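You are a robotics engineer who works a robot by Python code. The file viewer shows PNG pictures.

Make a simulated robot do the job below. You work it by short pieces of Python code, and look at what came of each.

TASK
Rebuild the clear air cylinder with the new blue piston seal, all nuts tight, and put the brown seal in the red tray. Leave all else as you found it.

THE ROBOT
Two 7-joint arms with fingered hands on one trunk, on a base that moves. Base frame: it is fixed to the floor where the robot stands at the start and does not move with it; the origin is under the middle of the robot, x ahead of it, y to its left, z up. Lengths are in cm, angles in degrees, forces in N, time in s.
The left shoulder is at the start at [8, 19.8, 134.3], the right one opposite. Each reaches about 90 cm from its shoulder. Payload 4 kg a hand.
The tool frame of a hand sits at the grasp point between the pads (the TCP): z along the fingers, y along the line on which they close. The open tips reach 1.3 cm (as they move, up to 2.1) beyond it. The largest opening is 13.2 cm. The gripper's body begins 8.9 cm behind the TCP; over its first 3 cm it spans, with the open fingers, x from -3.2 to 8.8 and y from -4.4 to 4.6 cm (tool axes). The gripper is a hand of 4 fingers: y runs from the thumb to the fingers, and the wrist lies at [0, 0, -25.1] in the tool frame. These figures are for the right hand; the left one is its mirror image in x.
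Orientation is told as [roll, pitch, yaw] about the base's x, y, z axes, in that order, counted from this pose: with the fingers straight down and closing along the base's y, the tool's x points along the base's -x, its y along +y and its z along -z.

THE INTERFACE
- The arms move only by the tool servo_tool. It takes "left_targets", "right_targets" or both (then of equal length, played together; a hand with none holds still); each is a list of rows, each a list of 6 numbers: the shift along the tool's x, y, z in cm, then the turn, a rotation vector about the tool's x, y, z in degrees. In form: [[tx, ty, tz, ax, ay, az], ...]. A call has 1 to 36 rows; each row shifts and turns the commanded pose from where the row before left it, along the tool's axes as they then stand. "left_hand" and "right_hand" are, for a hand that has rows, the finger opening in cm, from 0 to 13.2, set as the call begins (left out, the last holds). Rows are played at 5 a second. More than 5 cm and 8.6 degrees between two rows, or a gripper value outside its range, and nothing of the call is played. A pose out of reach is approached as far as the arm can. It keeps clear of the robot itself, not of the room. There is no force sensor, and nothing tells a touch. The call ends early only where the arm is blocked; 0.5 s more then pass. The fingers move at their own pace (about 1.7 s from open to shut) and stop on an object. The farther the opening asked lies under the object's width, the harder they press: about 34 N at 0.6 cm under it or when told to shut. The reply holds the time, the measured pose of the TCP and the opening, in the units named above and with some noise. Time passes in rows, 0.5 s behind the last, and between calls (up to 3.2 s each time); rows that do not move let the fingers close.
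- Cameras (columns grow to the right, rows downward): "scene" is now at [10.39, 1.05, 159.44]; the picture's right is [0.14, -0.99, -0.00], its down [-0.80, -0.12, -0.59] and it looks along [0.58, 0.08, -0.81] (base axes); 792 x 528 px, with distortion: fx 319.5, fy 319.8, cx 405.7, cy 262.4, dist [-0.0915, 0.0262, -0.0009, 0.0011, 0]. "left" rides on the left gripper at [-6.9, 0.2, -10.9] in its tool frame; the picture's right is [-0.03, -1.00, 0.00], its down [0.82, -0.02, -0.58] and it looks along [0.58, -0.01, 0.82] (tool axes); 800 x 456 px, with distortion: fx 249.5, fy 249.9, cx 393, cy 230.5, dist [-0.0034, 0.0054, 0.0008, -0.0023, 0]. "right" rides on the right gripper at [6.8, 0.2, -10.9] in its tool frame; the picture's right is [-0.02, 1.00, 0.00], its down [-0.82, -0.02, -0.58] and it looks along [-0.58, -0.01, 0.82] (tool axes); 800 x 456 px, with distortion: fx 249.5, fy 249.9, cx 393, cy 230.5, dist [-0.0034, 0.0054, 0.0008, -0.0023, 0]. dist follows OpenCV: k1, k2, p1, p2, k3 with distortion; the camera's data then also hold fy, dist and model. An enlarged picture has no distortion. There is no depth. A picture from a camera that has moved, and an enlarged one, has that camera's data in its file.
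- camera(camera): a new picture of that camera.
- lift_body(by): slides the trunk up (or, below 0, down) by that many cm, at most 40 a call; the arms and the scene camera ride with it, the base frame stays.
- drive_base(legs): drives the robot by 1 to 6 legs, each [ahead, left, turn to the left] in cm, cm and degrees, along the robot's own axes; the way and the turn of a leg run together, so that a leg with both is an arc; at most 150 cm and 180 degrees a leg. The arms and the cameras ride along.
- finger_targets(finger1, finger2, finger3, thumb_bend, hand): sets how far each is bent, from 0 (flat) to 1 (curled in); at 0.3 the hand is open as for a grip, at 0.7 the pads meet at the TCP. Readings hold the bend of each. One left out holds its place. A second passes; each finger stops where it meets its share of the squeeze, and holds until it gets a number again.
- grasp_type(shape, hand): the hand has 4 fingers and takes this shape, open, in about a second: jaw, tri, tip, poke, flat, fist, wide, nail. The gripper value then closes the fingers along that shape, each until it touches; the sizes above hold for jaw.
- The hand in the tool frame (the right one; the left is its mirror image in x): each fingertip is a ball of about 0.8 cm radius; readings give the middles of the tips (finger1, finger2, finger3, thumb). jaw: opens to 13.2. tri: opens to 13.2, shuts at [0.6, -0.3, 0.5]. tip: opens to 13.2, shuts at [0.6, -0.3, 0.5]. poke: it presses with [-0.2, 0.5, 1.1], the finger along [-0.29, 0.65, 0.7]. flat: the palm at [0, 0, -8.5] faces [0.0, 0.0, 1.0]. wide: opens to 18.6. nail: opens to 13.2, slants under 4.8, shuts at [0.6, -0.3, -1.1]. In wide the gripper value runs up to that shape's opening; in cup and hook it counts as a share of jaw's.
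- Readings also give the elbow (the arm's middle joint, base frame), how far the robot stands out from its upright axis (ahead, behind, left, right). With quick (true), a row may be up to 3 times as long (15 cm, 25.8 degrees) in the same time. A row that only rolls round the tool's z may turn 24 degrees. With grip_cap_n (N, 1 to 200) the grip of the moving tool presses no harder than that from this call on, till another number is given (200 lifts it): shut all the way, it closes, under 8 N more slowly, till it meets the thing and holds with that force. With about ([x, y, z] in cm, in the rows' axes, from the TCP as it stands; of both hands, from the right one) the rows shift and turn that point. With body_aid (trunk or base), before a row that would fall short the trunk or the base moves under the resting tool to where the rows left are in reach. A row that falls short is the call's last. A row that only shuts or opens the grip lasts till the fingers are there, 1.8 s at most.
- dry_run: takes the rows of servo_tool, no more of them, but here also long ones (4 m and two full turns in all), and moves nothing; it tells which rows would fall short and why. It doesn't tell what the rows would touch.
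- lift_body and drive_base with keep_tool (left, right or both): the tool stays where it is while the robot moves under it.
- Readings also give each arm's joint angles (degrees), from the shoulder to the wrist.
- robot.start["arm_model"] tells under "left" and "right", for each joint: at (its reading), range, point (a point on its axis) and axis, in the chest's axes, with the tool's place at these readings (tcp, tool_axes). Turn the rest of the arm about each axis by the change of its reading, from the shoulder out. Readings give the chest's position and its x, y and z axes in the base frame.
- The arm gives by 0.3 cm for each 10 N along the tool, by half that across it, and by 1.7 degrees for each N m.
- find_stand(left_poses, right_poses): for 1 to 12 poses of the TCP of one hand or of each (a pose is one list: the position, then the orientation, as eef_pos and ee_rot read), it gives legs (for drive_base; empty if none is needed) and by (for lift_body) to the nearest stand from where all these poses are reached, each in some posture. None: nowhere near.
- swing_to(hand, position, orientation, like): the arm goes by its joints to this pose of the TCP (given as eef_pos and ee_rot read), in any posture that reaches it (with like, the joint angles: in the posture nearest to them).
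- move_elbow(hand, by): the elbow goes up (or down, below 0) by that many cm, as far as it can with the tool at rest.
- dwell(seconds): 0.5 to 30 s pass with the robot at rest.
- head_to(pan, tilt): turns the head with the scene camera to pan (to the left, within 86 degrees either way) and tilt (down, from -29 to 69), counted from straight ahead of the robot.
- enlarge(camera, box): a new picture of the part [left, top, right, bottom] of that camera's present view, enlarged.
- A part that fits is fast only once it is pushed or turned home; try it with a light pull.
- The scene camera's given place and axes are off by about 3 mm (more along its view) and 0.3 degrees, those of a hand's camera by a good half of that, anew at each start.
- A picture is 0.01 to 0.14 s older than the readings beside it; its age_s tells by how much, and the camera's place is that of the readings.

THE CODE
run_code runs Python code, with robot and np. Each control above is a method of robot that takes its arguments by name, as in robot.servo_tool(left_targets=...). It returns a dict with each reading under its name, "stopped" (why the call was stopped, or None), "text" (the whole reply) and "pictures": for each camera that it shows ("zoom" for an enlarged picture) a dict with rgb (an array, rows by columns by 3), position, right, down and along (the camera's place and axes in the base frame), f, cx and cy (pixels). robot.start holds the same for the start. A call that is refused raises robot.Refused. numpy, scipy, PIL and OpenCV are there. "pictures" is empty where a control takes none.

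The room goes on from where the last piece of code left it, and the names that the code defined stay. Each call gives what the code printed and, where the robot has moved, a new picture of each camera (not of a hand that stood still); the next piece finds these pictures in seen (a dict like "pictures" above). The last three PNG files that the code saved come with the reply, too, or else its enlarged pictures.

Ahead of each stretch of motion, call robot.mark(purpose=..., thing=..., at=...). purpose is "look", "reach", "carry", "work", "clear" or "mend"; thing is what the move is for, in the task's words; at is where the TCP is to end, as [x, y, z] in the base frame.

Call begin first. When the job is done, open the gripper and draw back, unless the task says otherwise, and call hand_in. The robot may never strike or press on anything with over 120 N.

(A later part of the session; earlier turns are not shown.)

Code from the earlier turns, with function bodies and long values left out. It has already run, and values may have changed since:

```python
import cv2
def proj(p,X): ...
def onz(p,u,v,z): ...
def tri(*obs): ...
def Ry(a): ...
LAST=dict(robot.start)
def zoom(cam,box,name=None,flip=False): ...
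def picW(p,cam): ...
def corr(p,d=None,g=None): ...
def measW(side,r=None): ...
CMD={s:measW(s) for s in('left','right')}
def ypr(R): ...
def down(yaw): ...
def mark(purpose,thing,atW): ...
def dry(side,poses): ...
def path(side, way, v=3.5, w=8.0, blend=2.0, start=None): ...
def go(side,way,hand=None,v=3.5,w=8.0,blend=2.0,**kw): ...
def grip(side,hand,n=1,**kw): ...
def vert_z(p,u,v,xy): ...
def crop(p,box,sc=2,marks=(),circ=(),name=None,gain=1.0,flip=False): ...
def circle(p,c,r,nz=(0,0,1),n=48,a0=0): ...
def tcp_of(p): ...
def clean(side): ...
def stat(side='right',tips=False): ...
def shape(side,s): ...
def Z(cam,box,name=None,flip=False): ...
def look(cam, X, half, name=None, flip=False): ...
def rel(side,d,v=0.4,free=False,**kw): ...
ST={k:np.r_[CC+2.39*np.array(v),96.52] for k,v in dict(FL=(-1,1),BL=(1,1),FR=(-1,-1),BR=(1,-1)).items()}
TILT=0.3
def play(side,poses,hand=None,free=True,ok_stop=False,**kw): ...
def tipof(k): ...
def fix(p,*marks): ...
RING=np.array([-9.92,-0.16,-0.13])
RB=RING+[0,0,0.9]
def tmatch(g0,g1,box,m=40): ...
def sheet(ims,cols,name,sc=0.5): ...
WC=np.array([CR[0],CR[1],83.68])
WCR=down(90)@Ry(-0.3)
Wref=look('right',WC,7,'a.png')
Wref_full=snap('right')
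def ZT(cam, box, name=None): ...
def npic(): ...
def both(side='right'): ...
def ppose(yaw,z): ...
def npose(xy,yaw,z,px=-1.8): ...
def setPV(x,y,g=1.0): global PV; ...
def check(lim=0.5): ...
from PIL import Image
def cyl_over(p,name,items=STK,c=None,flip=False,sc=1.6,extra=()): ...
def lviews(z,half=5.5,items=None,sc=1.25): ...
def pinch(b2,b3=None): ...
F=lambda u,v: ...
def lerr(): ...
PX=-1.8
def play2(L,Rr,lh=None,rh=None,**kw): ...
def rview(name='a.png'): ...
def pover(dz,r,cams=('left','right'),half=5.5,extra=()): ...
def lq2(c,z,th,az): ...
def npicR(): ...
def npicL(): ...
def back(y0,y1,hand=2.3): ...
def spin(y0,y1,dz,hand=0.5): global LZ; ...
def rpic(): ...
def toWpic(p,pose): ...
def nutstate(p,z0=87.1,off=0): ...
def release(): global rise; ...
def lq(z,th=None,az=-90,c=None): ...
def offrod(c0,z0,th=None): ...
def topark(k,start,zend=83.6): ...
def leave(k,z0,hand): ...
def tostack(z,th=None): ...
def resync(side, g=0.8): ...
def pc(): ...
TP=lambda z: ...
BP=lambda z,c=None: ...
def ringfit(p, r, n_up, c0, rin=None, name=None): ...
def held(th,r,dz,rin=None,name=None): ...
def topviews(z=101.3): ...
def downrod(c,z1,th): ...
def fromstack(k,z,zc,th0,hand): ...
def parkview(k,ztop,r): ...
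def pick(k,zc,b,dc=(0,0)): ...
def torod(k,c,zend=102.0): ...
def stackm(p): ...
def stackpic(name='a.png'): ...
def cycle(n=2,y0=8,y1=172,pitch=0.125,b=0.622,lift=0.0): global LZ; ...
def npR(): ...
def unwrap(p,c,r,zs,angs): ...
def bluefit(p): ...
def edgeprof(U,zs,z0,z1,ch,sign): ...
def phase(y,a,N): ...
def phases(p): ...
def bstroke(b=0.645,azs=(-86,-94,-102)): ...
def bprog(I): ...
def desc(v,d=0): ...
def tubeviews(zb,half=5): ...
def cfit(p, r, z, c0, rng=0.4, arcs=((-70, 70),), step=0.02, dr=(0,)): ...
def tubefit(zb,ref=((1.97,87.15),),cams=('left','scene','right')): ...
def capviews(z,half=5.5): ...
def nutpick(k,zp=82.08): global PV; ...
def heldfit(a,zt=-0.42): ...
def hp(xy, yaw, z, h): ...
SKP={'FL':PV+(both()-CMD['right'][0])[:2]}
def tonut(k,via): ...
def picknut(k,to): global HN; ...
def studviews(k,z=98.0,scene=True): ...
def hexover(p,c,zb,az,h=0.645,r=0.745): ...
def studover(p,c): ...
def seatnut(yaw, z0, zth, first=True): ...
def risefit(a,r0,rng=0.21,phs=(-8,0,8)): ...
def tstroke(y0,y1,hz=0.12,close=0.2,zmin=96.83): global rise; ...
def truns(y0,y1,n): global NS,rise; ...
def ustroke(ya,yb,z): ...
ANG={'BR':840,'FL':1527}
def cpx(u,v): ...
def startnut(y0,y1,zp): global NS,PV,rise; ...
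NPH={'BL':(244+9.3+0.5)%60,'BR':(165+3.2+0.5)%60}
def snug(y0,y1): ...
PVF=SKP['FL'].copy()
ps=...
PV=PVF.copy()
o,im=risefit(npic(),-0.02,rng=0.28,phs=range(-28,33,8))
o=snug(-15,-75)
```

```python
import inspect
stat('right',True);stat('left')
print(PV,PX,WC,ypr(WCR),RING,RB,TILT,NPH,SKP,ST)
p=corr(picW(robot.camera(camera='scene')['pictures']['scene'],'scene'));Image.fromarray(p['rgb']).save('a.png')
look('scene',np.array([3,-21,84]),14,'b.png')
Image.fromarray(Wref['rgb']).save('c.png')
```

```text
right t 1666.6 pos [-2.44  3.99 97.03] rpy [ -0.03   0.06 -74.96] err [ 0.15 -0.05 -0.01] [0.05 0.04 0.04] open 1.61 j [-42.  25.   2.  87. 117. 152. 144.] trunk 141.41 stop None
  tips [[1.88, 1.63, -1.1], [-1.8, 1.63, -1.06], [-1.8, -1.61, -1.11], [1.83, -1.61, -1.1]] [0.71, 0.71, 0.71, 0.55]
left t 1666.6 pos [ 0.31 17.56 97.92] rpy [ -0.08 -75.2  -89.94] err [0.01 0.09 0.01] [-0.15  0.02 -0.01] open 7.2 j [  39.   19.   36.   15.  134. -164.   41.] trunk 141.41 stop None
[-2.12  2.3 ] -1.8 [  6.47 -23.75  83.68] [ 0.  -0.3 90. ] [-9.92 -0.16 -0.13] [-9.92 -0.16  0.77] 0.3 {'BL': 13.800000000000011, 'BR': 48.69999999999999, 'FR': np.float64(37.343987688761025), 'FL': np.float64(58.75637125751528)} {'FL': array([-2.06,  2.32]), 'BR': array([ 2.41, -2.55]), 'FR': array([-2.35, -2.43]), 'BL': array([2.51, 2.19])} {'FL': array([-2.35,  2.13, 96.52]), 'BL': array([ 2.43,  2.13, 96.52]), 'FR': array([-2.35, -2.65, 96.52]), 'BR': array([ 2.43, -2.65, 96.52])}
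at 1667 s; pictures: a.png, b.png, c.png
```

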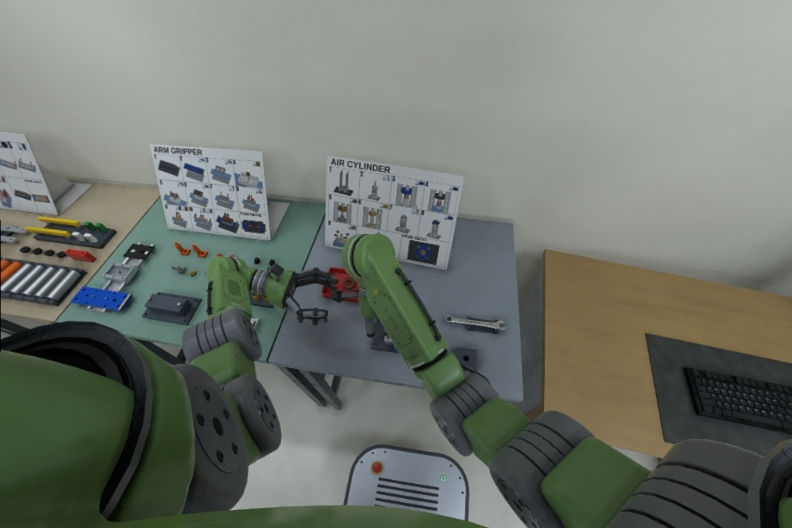

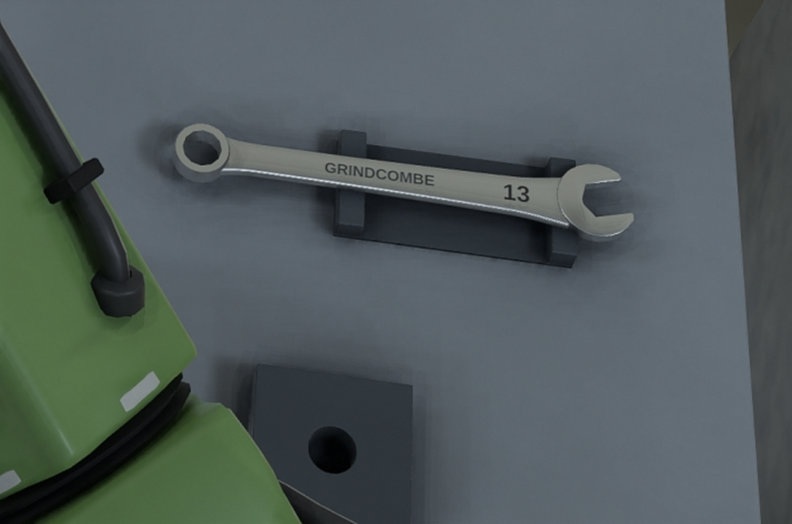

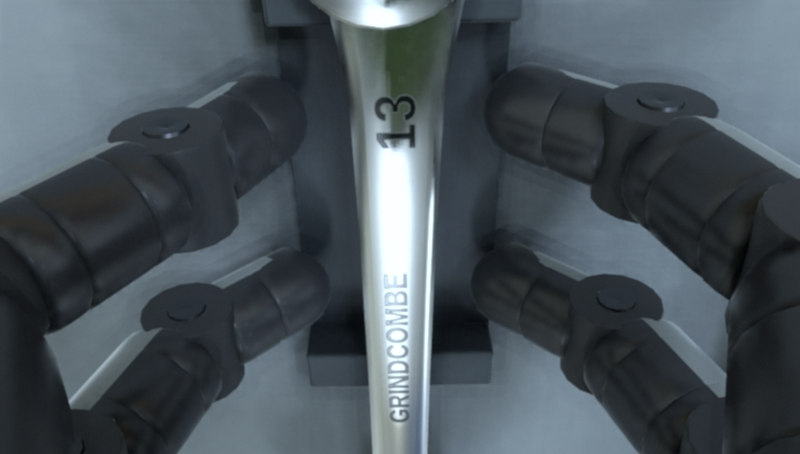

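```python
P,R=CMD['right']
mark('clear','nut',P+[0,0,5])
way=[(P+[0,0,3.0],R),(P+[0,-1,6.0],down(-68)),(np.array([2.5,-10,103]),down(8)),(WC+[0,0,9],WCR)]
ps=path('right',way,v=3.0,w=8,blend=1.5)
print(len(ps));dry('right',ps)
for p_,R_ in ps[:8]: print(p_,ypr(R_))
```

```text
24
every row is in reach
[-2.59  4.04 97.99] [  0.   0. -75.]
[ -2.59   3.76 100.57] [  0.     0.   -73.04]
[ -2.46   2.84 102.66] [  0.     0.   -66.95]
[ -2.01   1.56 103.04] [  0.     0.   -59.36]
[ -1.49   0.23 103.03] [  0.     0.   -51.59]
[ -0.97  -1.11 103.03] [  0.     0.   -43.82]
[ -0.45  -2.44 103.03] [  0.     0.   -36.06]
[  0.07  -3.77 103.02] [  0.     0.   -28.29]
at 1667 s; pictures: scene
```

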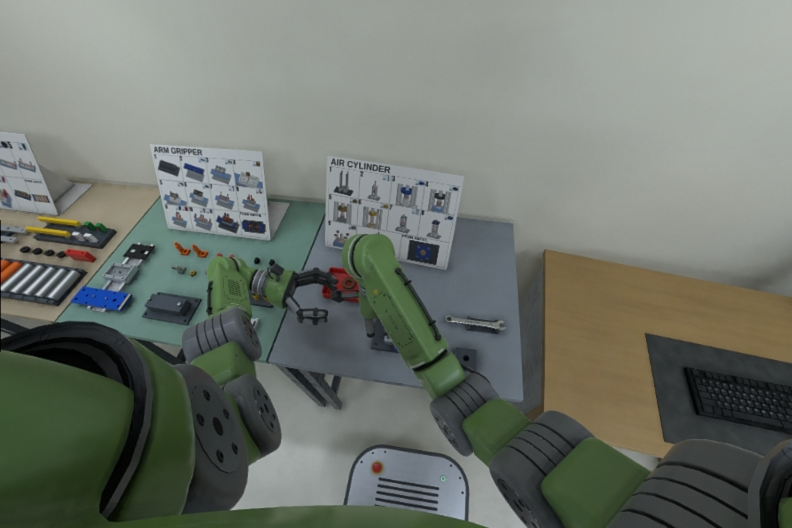

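```python
play('right',ps[:3])
mark('reach','wrench',WC)
play('right',ps[3:],hand=2.8)
shape('right','jaw')
stat('right',True)
```

```text
right t 1673.3 pos [  6.56 -23.74  92.9 ] rpy [ 0.06 -0.11 89.75] err [0.05 0.03 0.22] [-0.17  0.   -0.21] open 12.9 j [ -5.  -6.  58.  47. 138. 122. -36.] trunk 141.45 stop None
  tips [[1.75, 7.28, 0.66], [-1.85, 7.25, 0.52], [-1.77, -7.33, 0.68], [1.78, -7.28, 0.6]] [0.3, 0.31, 0.31, 0.31]
at 1673 s; pictures: scene, right
```

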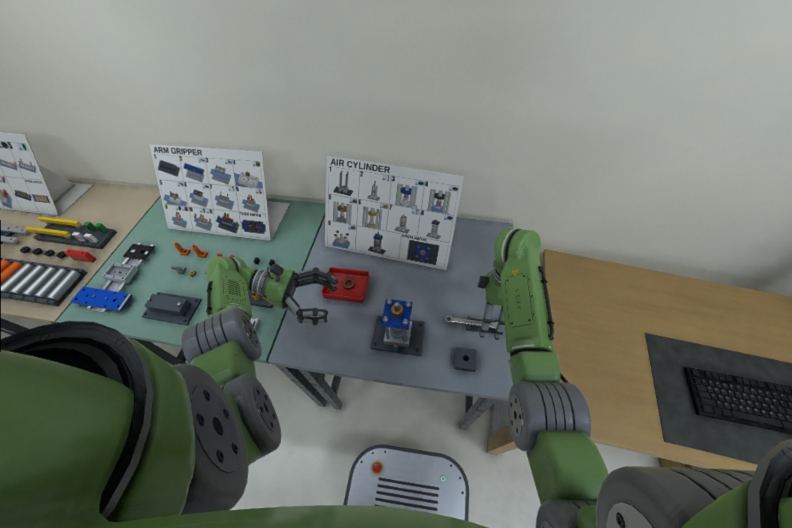

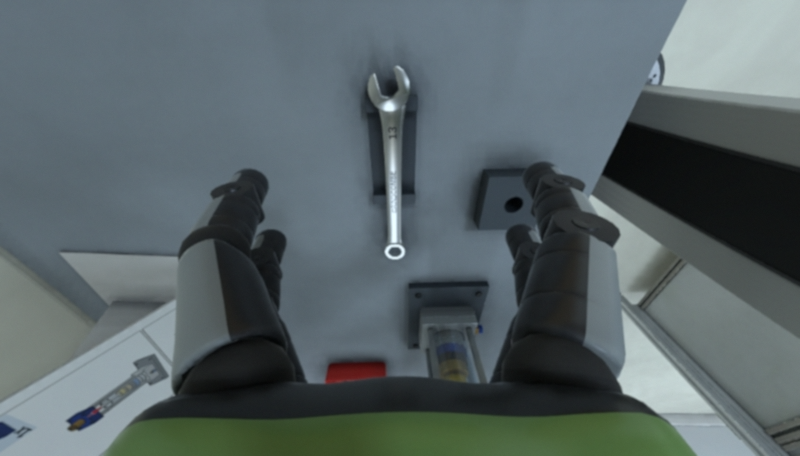

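```python
Z('scene',[318,150,472,275],'a.png')
Z('scene',[322,222,452,272],'b.png')
pc=look('scene',np.array([0.04,-0.26,96.8]),7,'c.png')
```

```text
at 1673 s; pictures: a.png, b.png, c.png
```

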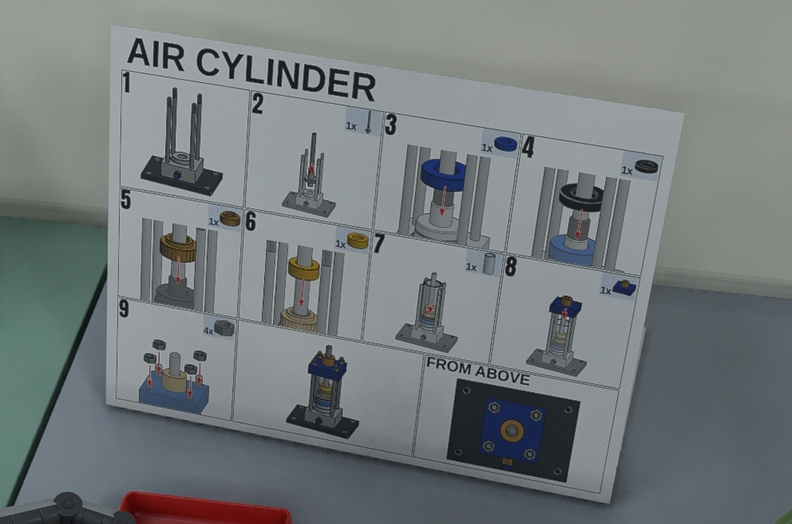

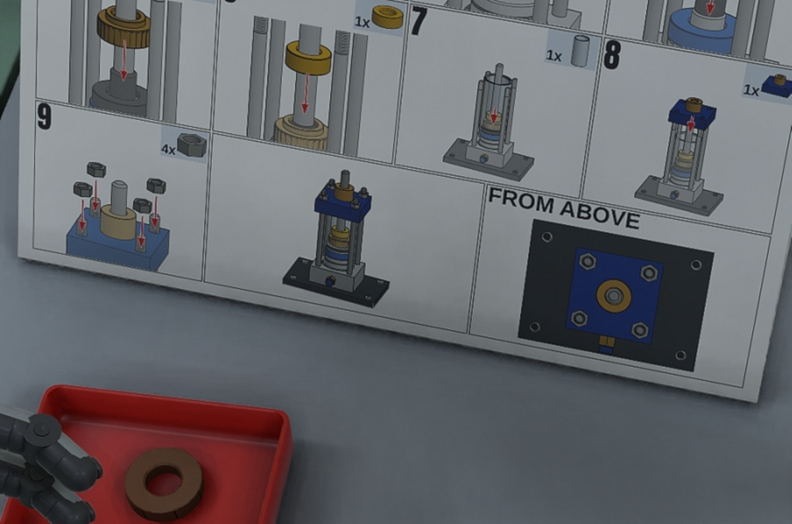

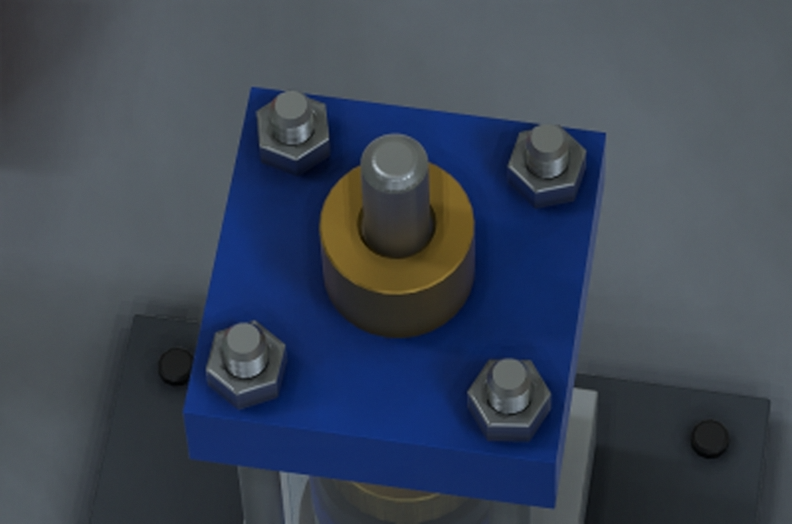

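```python
PC0=pc
tips={'BL':(291,105),'BR':(547,139),'FL':(243,338),'FR':(510,376)}
q=fix(pc,*tips.items())
print({k:proj(q,tipof(k)) for k in ST})
ims=[]
for k in ['BL','BR','FL','FR']:
    q=fix(pc,(k,tips[k]));u,v=tips[k]
    ims.append(np.asarray(crop(q,(u-60,v-35,u+60,v+85),4,circ=hexover(q,ST[k],96.39,NPH[k])[1:2],gain=1.5)))
sheet(ims,2,'a.png',1)
go('right',[(WC+[0,0,2.2],WCR)],hand=2.8,v=1.2,blend=1.5)
stat('right',True)
f=Wref['f'];print(Wref['rgb'].shape,f,Wref['cx'],Wref['cy'],Wref['position'],Wref['along'])
```

```text
{'FL': array([244.34, 338.95]), 'BL': array([290.81, 106.01]), 'FR': array([509.26, 374.21]), 'BR': array([546.59, 138.83])}
right t 1675.4 pos [  6.52 -23.73  85.88] rpy [ 0.03 -0.05 90.21] err [ 0.04  0.02 -0.  ] [-0.19  0.02  0.16] open 2.93 j [ -5.  -2.  46.  45. 145. 108. -30.] trunk 141.45 stop None
  tips [[1.76, 1.32, 0.19], [-1.82, 1.27, 0.21], [-1.8, -1.31, 0.33], [1.86, -2.16, 0.38]] [0.68, 0.68, 0.68, 0.6]
(454, 800, 3) 734.6 392.3 258.4 [  6.38 -30.93  94.56] [ 0.02  0.59 -0.81]
at 1675 s; pictures: scene, right, a.png
```

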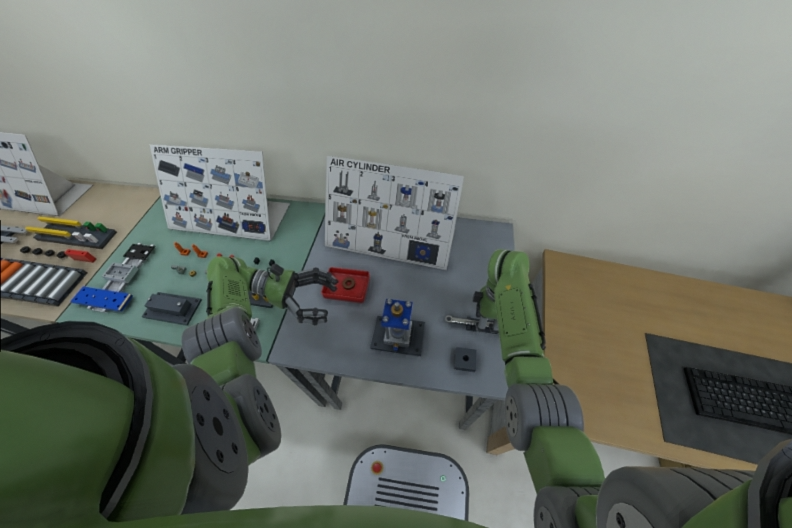

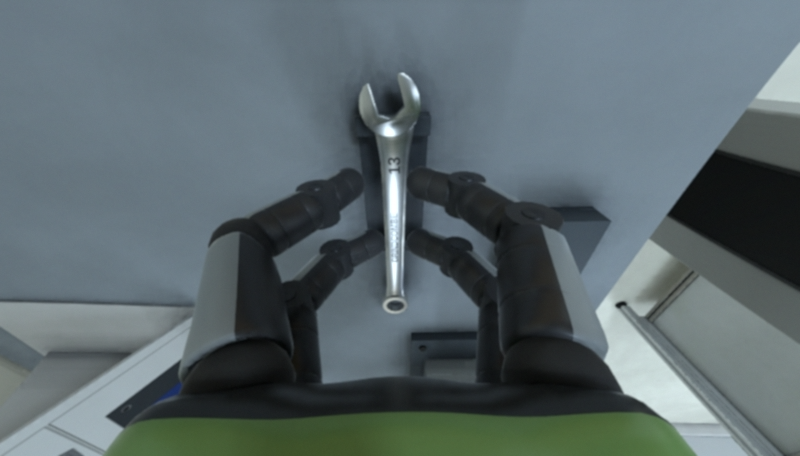

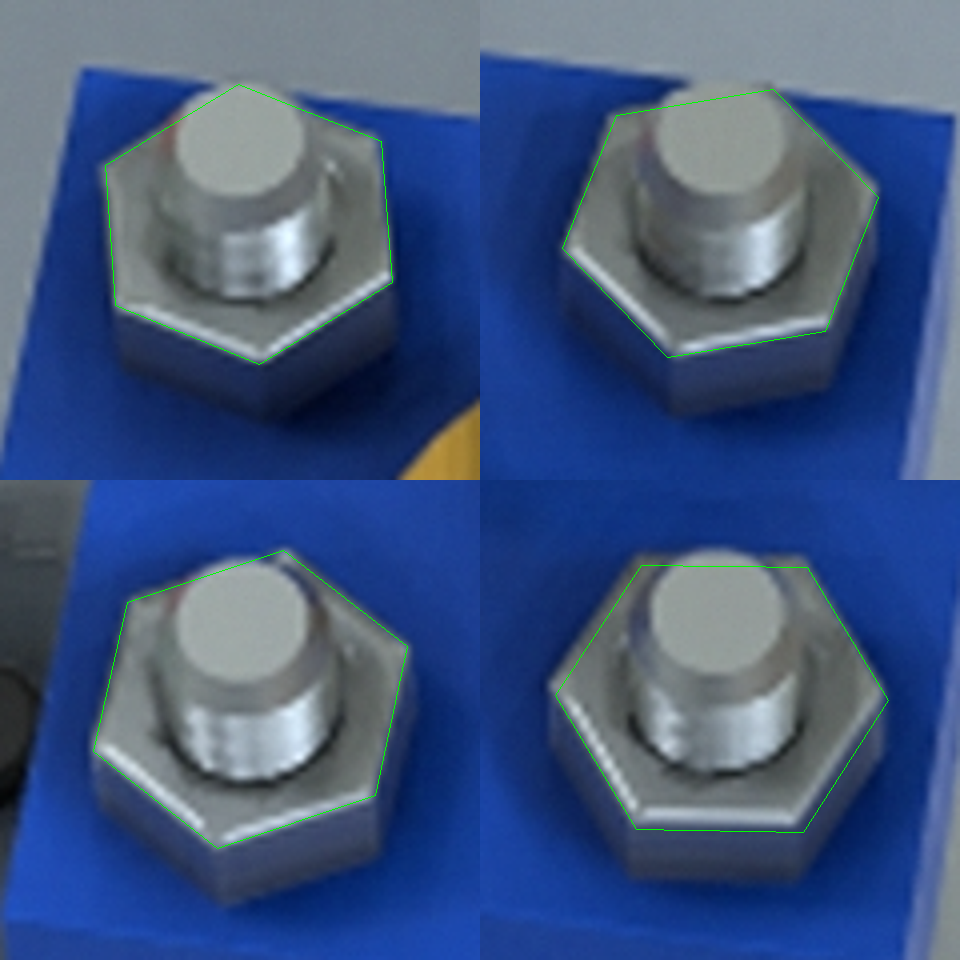

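```python
go('right',[(WC+[0,0,0.1],WCR)],v=0.6,blend=1.0,free=False)
stat('right',True)
f0=249.5/Wref['f'];bx=[393-Wref['cx']*f0,230.5-Wref['cy']*f0,393+(800-Wref['cx'])*f0,230.5+(454-Wref['cy'])*f0];print(bx)
WB=[round(b) for b in bx]
pz=Z('right',WB,'a.png');print(pz['f'],pz['cx'],pz['cy'],pz['position'])
look('scene',np.array([6.5,-21,83.5]),11,'b.png')
```

```text
right t 1676.7 pos [  6.57 -23.76  83.91] rpy [ 0.02 -0.1  90.24] err [ 0.09 -0.01  0.13] [-0.2   0.02  0.24] open 2.84 j [ -6.   0.  42.  44. 147. 104. -28.] trunk 141.45 stop None
  tips [[1.8, 2.13, 0.55], [-1.78, 2.24, 0.55], [-1.72, -2.11, 0.44], [1.77, -2.16, 0.49]] [0.62, 0.62, 0.62, 0.61]
[259.75898448135035, 142.73686359923767, 531.4714810781378, 296.93370541791455]
734.6 390.8 258.4 [  6.54 -30.79  94.9 ]
at 1677 s; pictures: scene, right, a.png, b.png
```

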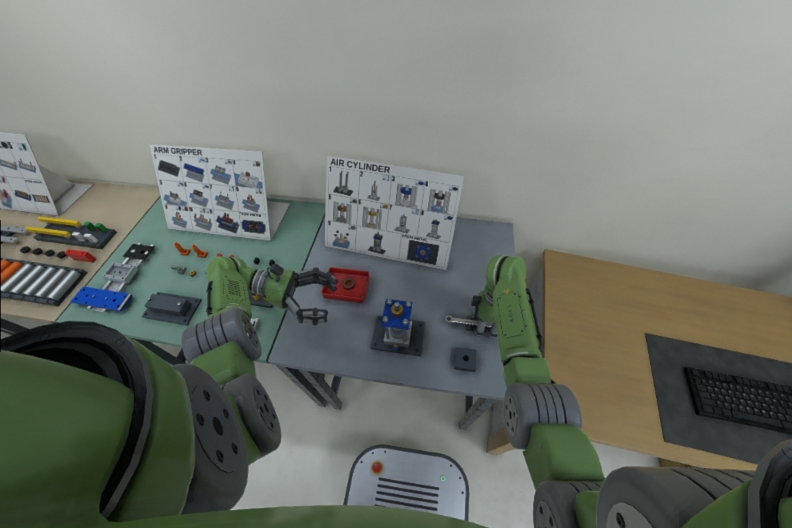

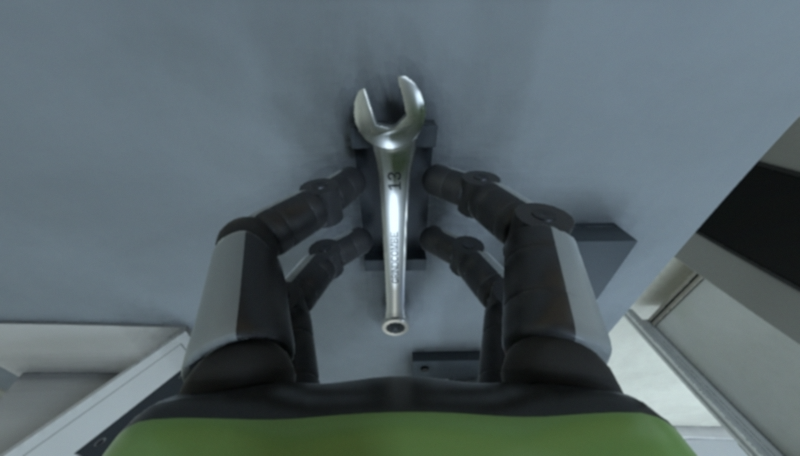

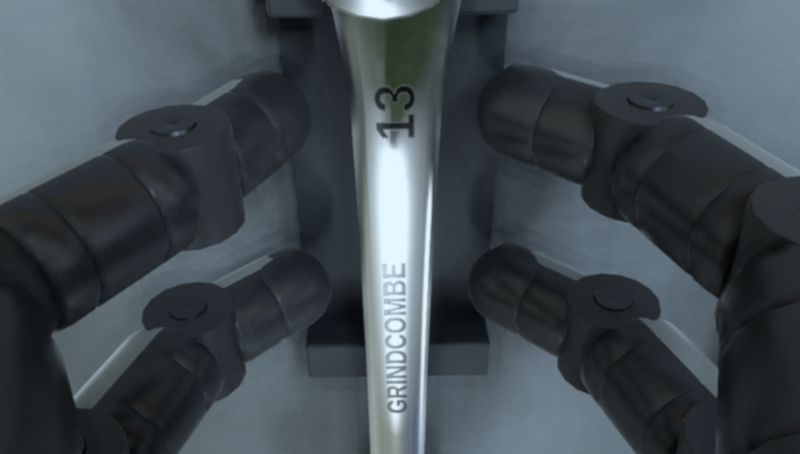

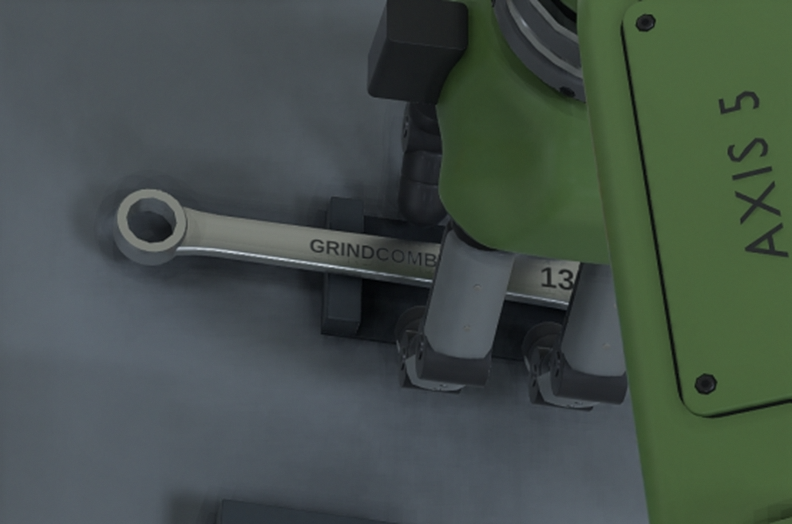

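```python
g0=cv2.cvtColor(Wref['rgb'],cv2.COLOR_RGB2GRAY);g1=cv2.cvtColor(pz['rgb'],cv2.COLOR_RGB2GRAY)
obs=[]
for b in [(372,88,420,155),(385,268,415,340),(385,350,415,428),(300,340,350,395),(450,340,500,395),(262,12,300,40),(490,12,530,40)]:
    d,s=tmatch(g0,g1,b,25);print(b,d,s)
print(Wref.keys(),Wref.get('cam'))
raw=picW(zoom('right',WB),'right');print(raw['position'],Wref['position'],tcp_of(raw)[0],tcp_of(Wref)[0],ypr(tcp_of(Wref)[1]))
print(measW('right')[0])
```

```text
(372, 88, 420, 155) [ -0.7  -10.03] 0.97
(385, 268, 415, 340) [ -1.75 -10.26] 0.97
(385, 350, 415, 428) [-2.18 -9.83] 0.95
(300, 340, 350, 395) [-1.41 -9.49] 0.99
(450, 340, 500, 395) [-3.04 -9.08] 0.99
(262, 12, 300, 40) [ 2.1  -8.92] 0.99
(490, 12, 530, 40) [-3.1 -8.2] 0.99
dict_keys(['position', 'right', 'down', 'along', 'f', 'cx', 'cy', 'age_s', 'rgb', 'cam']) right
[  6.43 -30.63  94.83] [  6.38 -30.93  94.56] [  6.57 -23.76  83.91] [  6.57 -23.97  83.7 ] [-0.14 -0.6  90.05]
[  6.53 -23.69  83.86]
at 1677 s; pictures: 3201_zoom.png
```

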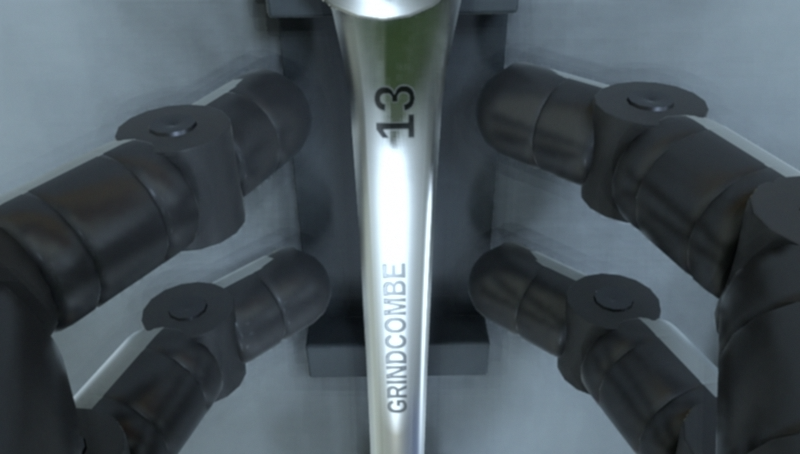

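```python
rel('right',[-0.03,-0.05,-0.17])
stat('right',True)
grip('right',0,2,grip_cap_n=200)
stat('right',True)
pg=Z('right',WB,'a.png')
pr=ZT('right',[345,290,445,347],'b.png')
```

```text
right t 1677.3 pos [  6.35 -23.76  83.72] rpy [-0.02 -0.03 90.17] err [-0.1   0.05  0.11] [-0.27 -0.02  0.17] open 2.84 j [ -5.  -0.  42.  44. 148. 104. -28.] trunk 141.45 stop None
  tips [[1.8, 2.13, 0.55], [-1.78, 2.24, 0.55], [-1.72, -2.11, 0.44], [1.77, -2.16, 0.49]] [0.62, 0.62, 0.62, 0.61]
right t 1678.8 pos [  6.35 -23.77  83.68] rpy [-0.01 -0.01 90.17] err [-0.09  0.04  0.07] [-0.29 -0.01  0.17] open 0.85 j [ -5.   0.  42.  44. 148. 104. -28.] trunk 141.45 stop None
  tips [[1.77, 0.42, 0.15], [-1.79, 0.45, 0.08], [-1.77, -0.3, 0.12], [1.92, -0.55, 0.2]] [0.73, 0.72, 0.73, 0.69]
at 1679 s; pictures: scene, right, a.png, b.png
```

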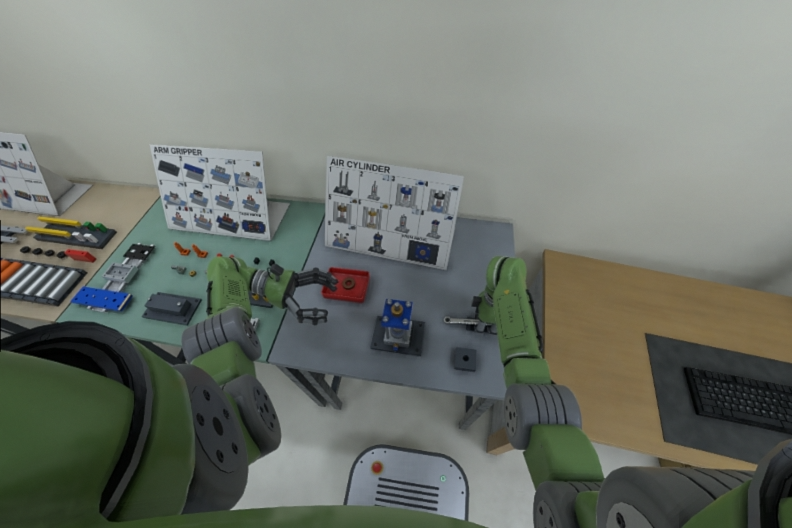

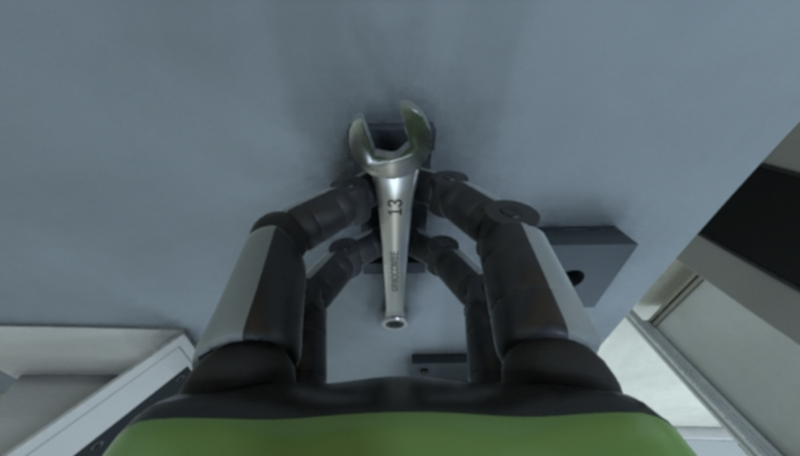

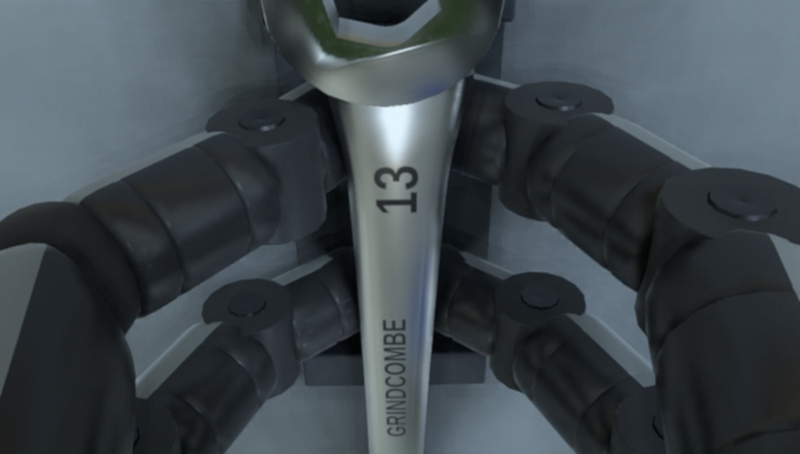

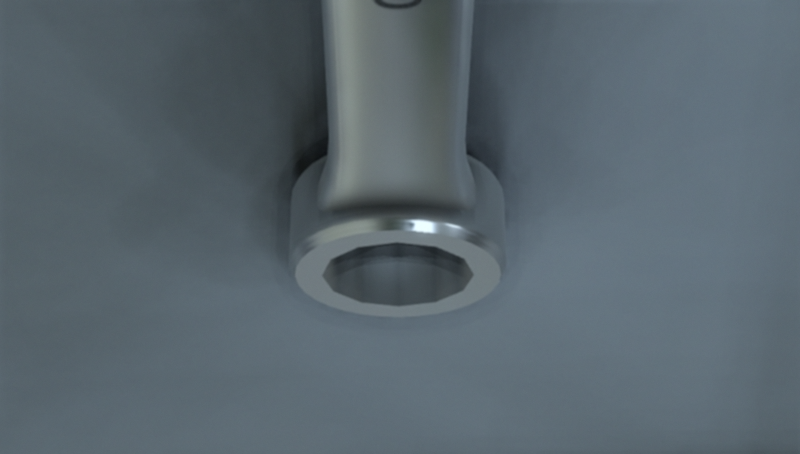

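```python
ps_=look('scene',np.array([6.5,-21,83.5]),11,'a.png')
pl=robot.camera(camera='left')['pictures']['left'];Image.fromarray(pl['rgb']).save('b.png')
look('left',np.array([6.5,-21,83.5]),12,'c.png')
```

```text
at 1679 s; pictures: a.png, b.png, c.png
```

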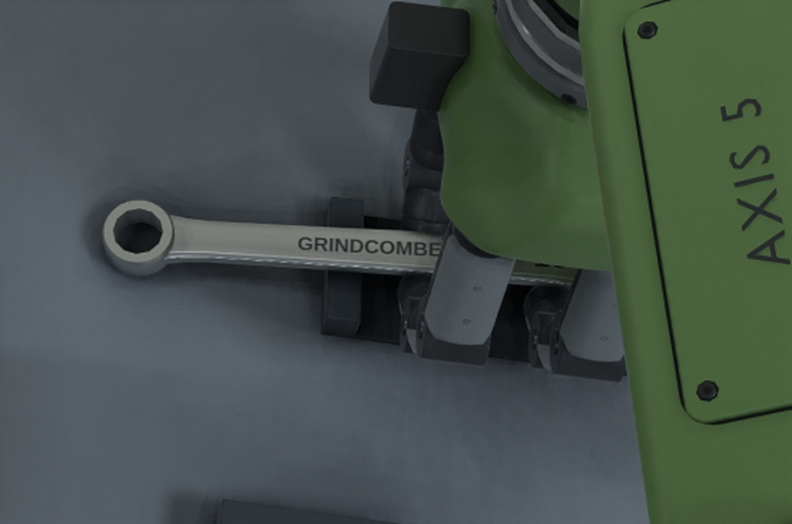

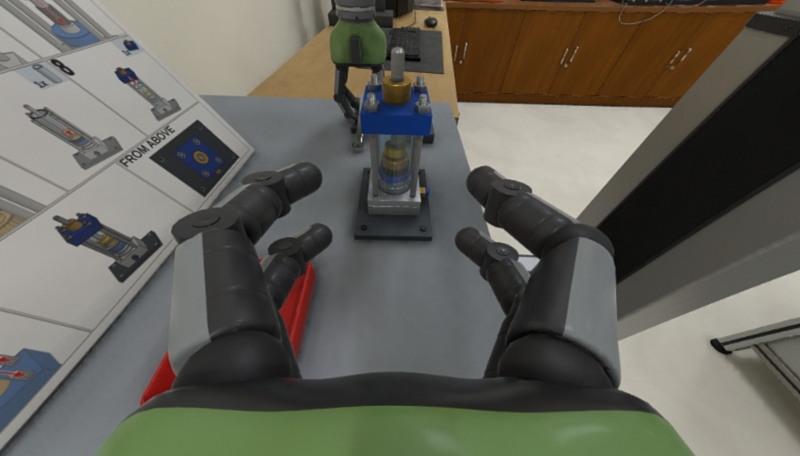

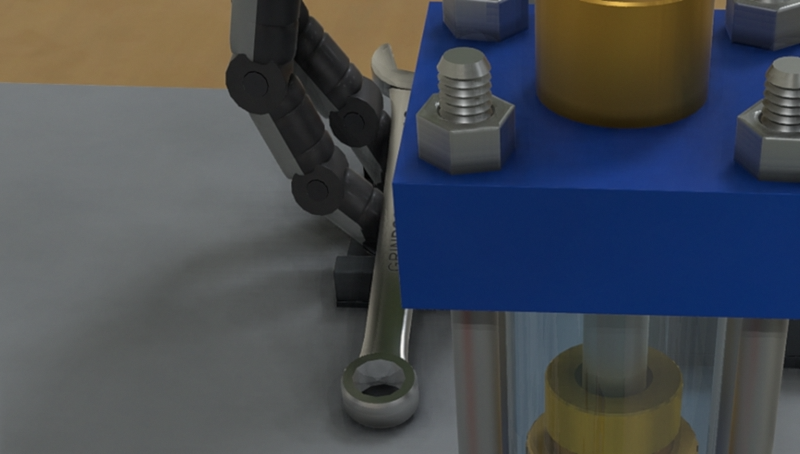

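```python
mark('mend','wrench',WC)
for h in (0.6,1.1,1.6,2.1,2.8):
    grip('right',h,1);print(h,LAST['right_opening'],LAST['right_fingertips'])
pz=Z('right',WB,'a.png')
look('scene',np.array([6.5,-21,83.5]),11,'b.png')
look('left',np.array([6.5,-21,83.5]),12,'c.png')
stat('right')
```

```text
0.6 0.45 [[1.76, 1.12, 0.55], [-1.84, 1.09, 0.51], [-1.89, -1.09, 0.61], [1.91, -1.0, 0.45]]
1.1 0.99 [[1.79, 1.44, 0.53], [-1.83, 1.41, 0.55], [-1.83, -1.26, 0.47], [1.83, -1.31, 0.57]]
1.6 1.49 [[1.82, 1.6, 0.51], [-1.83, 1.58, 0.49], [-1.85, -1.62, 0.35], [1.9, -1.61, 0.5]]
2.1 1.96 [[1.79, 1.79, 0.45], [-1.8, 1.9, 0.45], [-1.84, -1.86, 0.59], [1.97, -1.79, 0.59]]
2.8 2.66 [[1.82, 2.24, 0.49], [-1.8, 2.22, 0.64], [-1.77, -2.14, 0.54], [1.84, -2.2, 0.62]]
right t 1682.8 pos [  6.36 -23.77  83.72] rpy [-0.01 -0.03 90.17] err [-0.09  0.03  0.11] [-0.27 -0.01  0.17] open 2.66 j [ -5.   0.  42.  44. 148. 104. -28.] trunk 141.45 stop None
at 1683 s; pictures: scene, right, a.png, b.png, c.png
```

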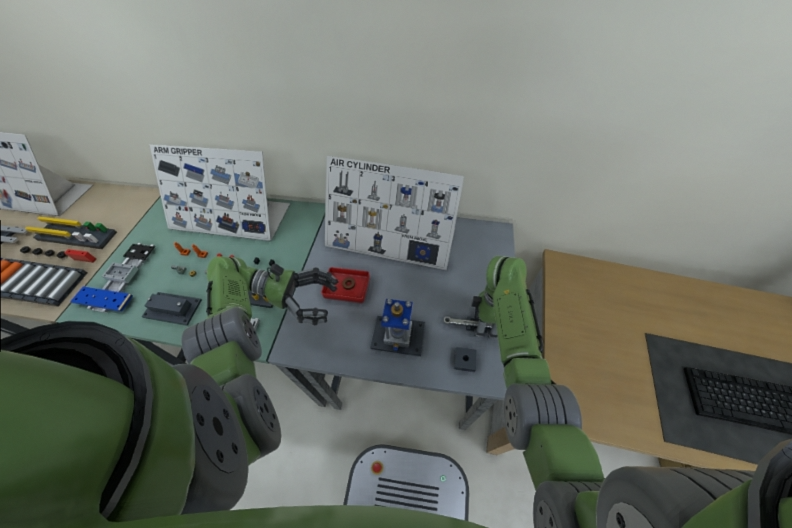

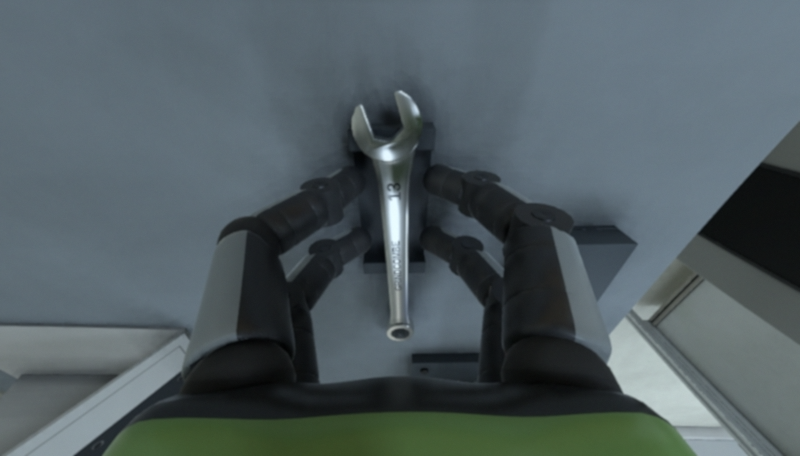

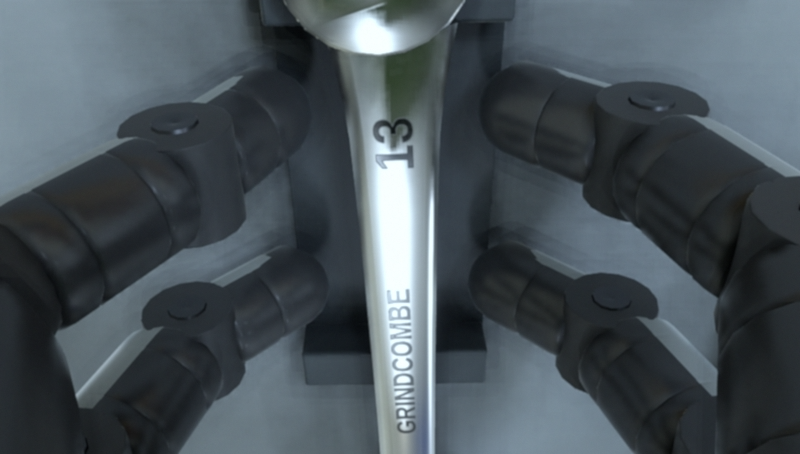

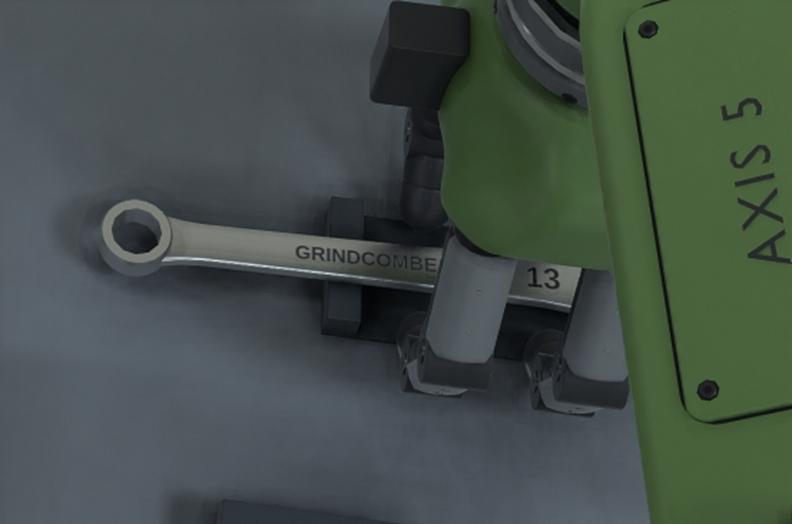

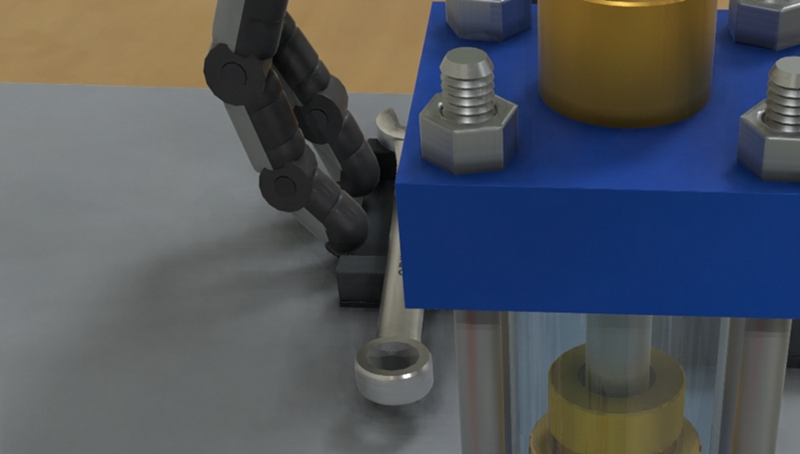

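```python
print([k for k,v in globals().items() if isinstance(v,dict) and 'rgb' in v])
pr=ZT('right',[350,300,450,357],'a.png')
prW=Z('right',[350,300,450,357])
pl=look('left',np.array([6.2,-13.6,83.8]),4,'b.png')
pc=look('scene',np.array([6.2,-13.6,83.8]),4,'c.png')
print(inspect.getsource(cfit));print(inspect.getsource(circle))
```

```text
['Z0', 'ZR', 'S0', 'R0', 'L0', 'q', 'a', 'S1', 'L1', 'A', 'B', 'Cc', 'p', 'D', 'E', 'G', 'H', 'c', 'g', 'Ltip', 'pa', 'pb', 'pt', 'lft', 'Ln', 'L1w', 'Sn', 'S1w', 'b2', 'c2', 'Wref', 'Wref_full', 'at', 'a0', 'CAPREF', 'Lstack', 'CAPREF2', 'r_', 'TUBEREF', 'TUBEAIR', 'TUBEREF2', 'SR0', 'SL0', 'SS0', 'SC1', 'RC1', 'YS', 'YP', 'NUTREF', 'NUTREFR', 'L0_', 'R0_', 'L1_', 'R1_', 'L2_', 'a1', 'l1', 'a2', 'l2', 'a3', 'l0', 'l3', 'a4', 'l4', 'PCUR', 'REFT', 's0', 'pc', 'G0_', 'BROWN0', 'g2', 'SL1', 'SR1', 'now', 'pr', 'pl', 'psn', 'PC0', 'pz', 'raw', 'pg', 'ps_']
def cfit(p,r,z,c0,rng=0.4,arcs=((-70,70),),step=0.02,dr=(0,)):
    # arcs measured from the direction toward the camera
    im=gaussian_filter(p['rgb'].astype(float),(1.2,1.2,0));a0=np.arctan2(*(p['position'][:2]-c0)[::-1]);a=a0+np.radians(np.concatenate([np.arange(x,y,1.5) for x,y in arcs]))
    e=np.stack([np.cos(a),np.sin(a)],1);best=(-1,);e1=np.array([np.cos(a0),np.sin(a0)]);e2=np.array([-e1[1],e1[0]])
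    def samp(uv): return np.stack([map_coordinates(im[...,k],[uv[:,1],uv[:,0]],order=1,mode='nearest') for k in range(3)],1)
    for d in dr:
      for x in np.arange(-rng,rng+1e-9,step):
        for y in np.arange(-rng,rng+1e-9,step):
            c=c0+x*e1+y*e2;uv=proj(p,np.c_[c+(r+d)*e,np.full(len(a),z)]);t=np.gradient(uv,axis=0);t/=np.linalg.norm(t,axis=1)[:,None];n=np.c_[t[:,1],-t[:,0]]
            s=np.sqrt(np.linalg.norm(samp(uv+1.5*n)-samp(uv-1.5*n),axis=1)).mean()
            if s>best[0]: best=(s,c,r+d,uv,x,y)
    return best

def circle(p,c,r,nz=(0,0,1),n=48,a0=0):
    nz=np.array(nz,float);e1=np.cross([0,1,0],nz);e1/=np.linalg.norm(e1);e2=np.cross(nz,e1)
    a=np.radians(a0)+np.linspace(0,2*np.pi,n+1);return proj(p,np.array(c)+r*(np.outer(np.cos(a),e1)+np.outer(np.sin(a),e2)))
at 1683 s; pictures: a.png, b.png, c.png
```

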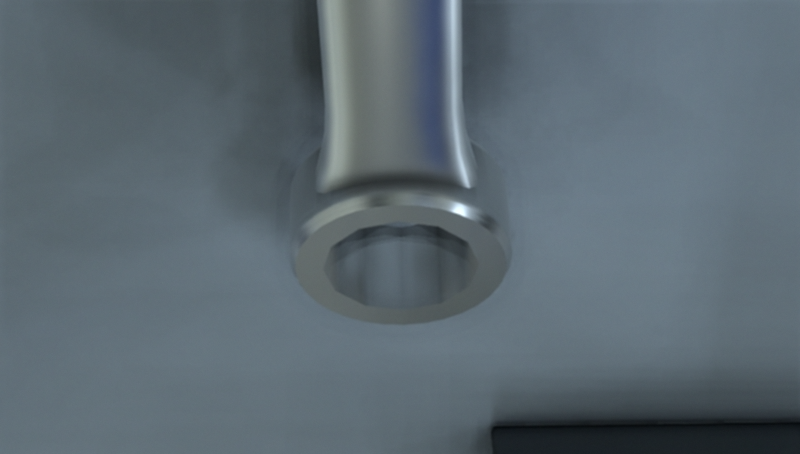

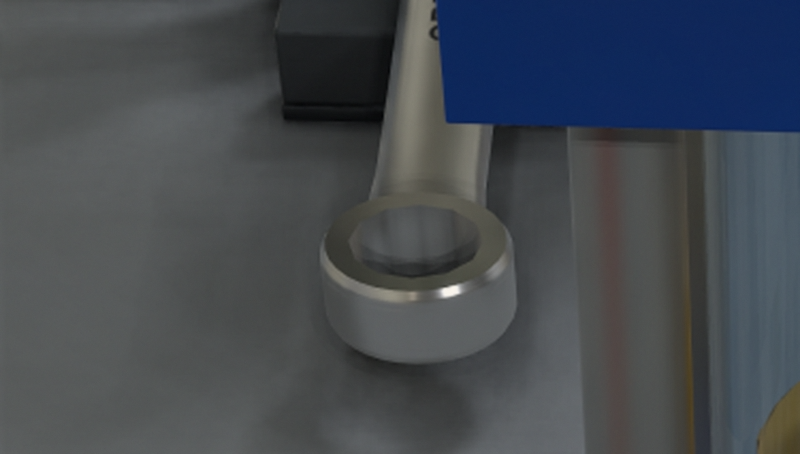

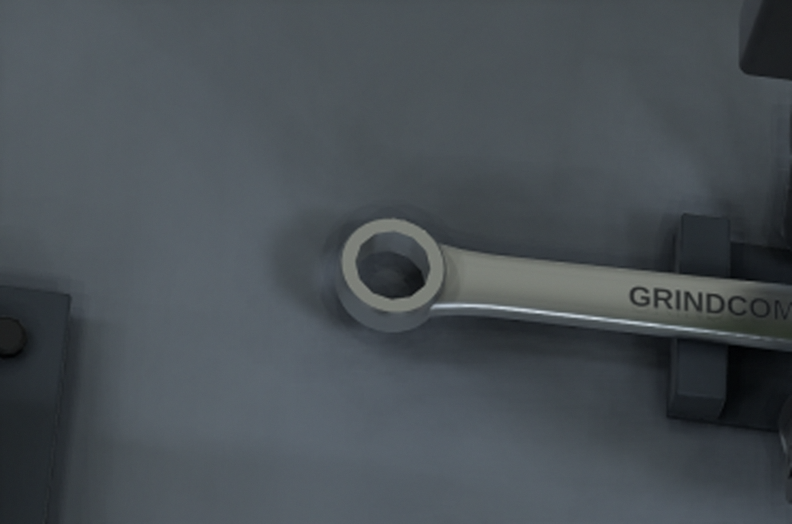

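```python
X,e=tri((prW,401,265),(pl,415,241),(pc,392,265));print(X,e)
print(tri((prW,401,265),(pl,415,241)),tri((prW,401,265),(pc,392,265)),tri((pl,415,241),(pc,392,265)))
P,R=clean('right');print('tool',R.T@(X-P))
ps2=look('scene',np.array([6.5,-21,83.5]),11)
X13,e=tri((pz,394,144),(ps2,543,278));print(X13,e,R.T@(X13-P))
XG,e=tri((pz,406,428),(ps2,301,253));print(XG,e,R.T@(XG-P))
# ring widths
for z in (-0.5,-0.4,-0.3,-0.2,-0.1):
    c=onz(pr,401,265,z);print(z,c,np.linalg.norm(onz(pr,324,265,z)-onz(pr,478,265,z)),np.linalg.norm(onz(pr,292,258,z)-onz(pr,512,258,z)))
print('scene', np.linalg.norm(onz(pc,355,262,X[2])-onz(pc,429,268,X[2])), 'left',np.linalg.norm(onz(pl,320,255,X[2]-.1)-onz(pl,514,250,X[2]-.1)))
print('ring bottom z', vert_z(pl,419,364,X[:2]+[-0.15,1.07]) if 'vert_z' in globals() else None)
```

```text
[  6.11 -13.48  83.72] [0.02, 0.06, 0.04]
(array([  6.09, -13.43,  83.71]), [0.03, 0.03]) (array([  6.13, -13.5 ,  83.76]), [0.0, 0.0]) (array([  6.11, -13.49,  83.7 ]), [0.05, 0.05])
tool [-10.3    0.22   0.  ]
[  6.35 -25.36  83.77] [0.02, 0.02] [ 1.59  0.01 -0.05]
[  6.22 -18.35  83.61] [0.03, 0.03] [-5.42  0.13  0.11]
-0.5 [-9.54  0.19 -0.5 ] 1.4038780797759285 1.9985357188202146
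-0.4 [-9.7  0.2 -0.4] 1.4172518399855774 2.017574364596482
-0.3 [-9.86  0.2  -0.3 ] 1.430625600195227 2.03661301037275
-0.2 [-10.01   0.2   -0.2 ] 1.4439993604048764 2.055651656149018
-0.1 [-10.17   0.2   -0.1 ] 1.4573731206145257 2.0746903019252856
scene 1.4675456632074764 left 2.1422600883538623
ring bottom z [  5.99 -12.4   82.82]
at 1683 s; pictures: 3237_zoom.png
```

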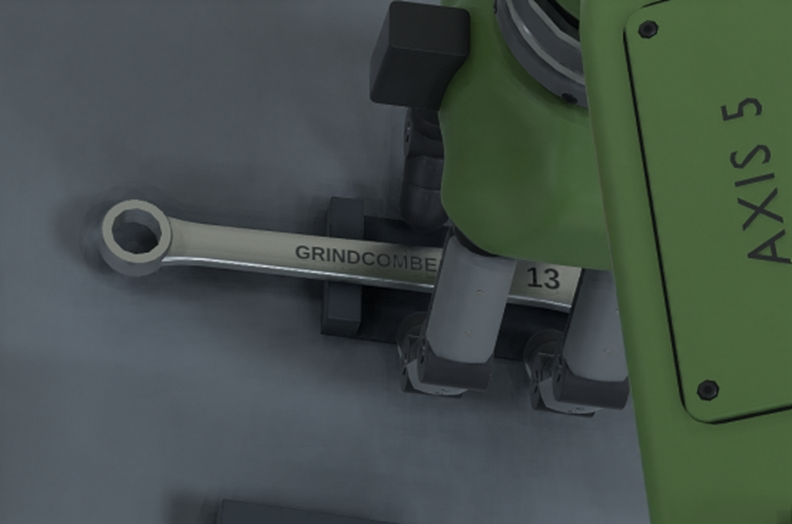

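```python
resync('right',1.0)
WG=np.array([6.31,-23.45,84.02]);WGR=down(91.1)@Ry(0.7)
go('right',[(WG,WGR)],v=0.25,blend=0,free=False)
stat('right')
pz=Z('right',WB,'a.png')
```

```text
right t 1683.7 pos [  6.35 -23.45  84.04] rpy [-0.02  0.37 90.8 ] err [0.04 0.   0.02] [ 0.33 -0.02 -0.3 ] open 2.68 j [ -6.  -1.  43.  44. 147. 105. -28.] trunk 141.45 stop None
at 1684 s; pictures: scene, right, a.png
```

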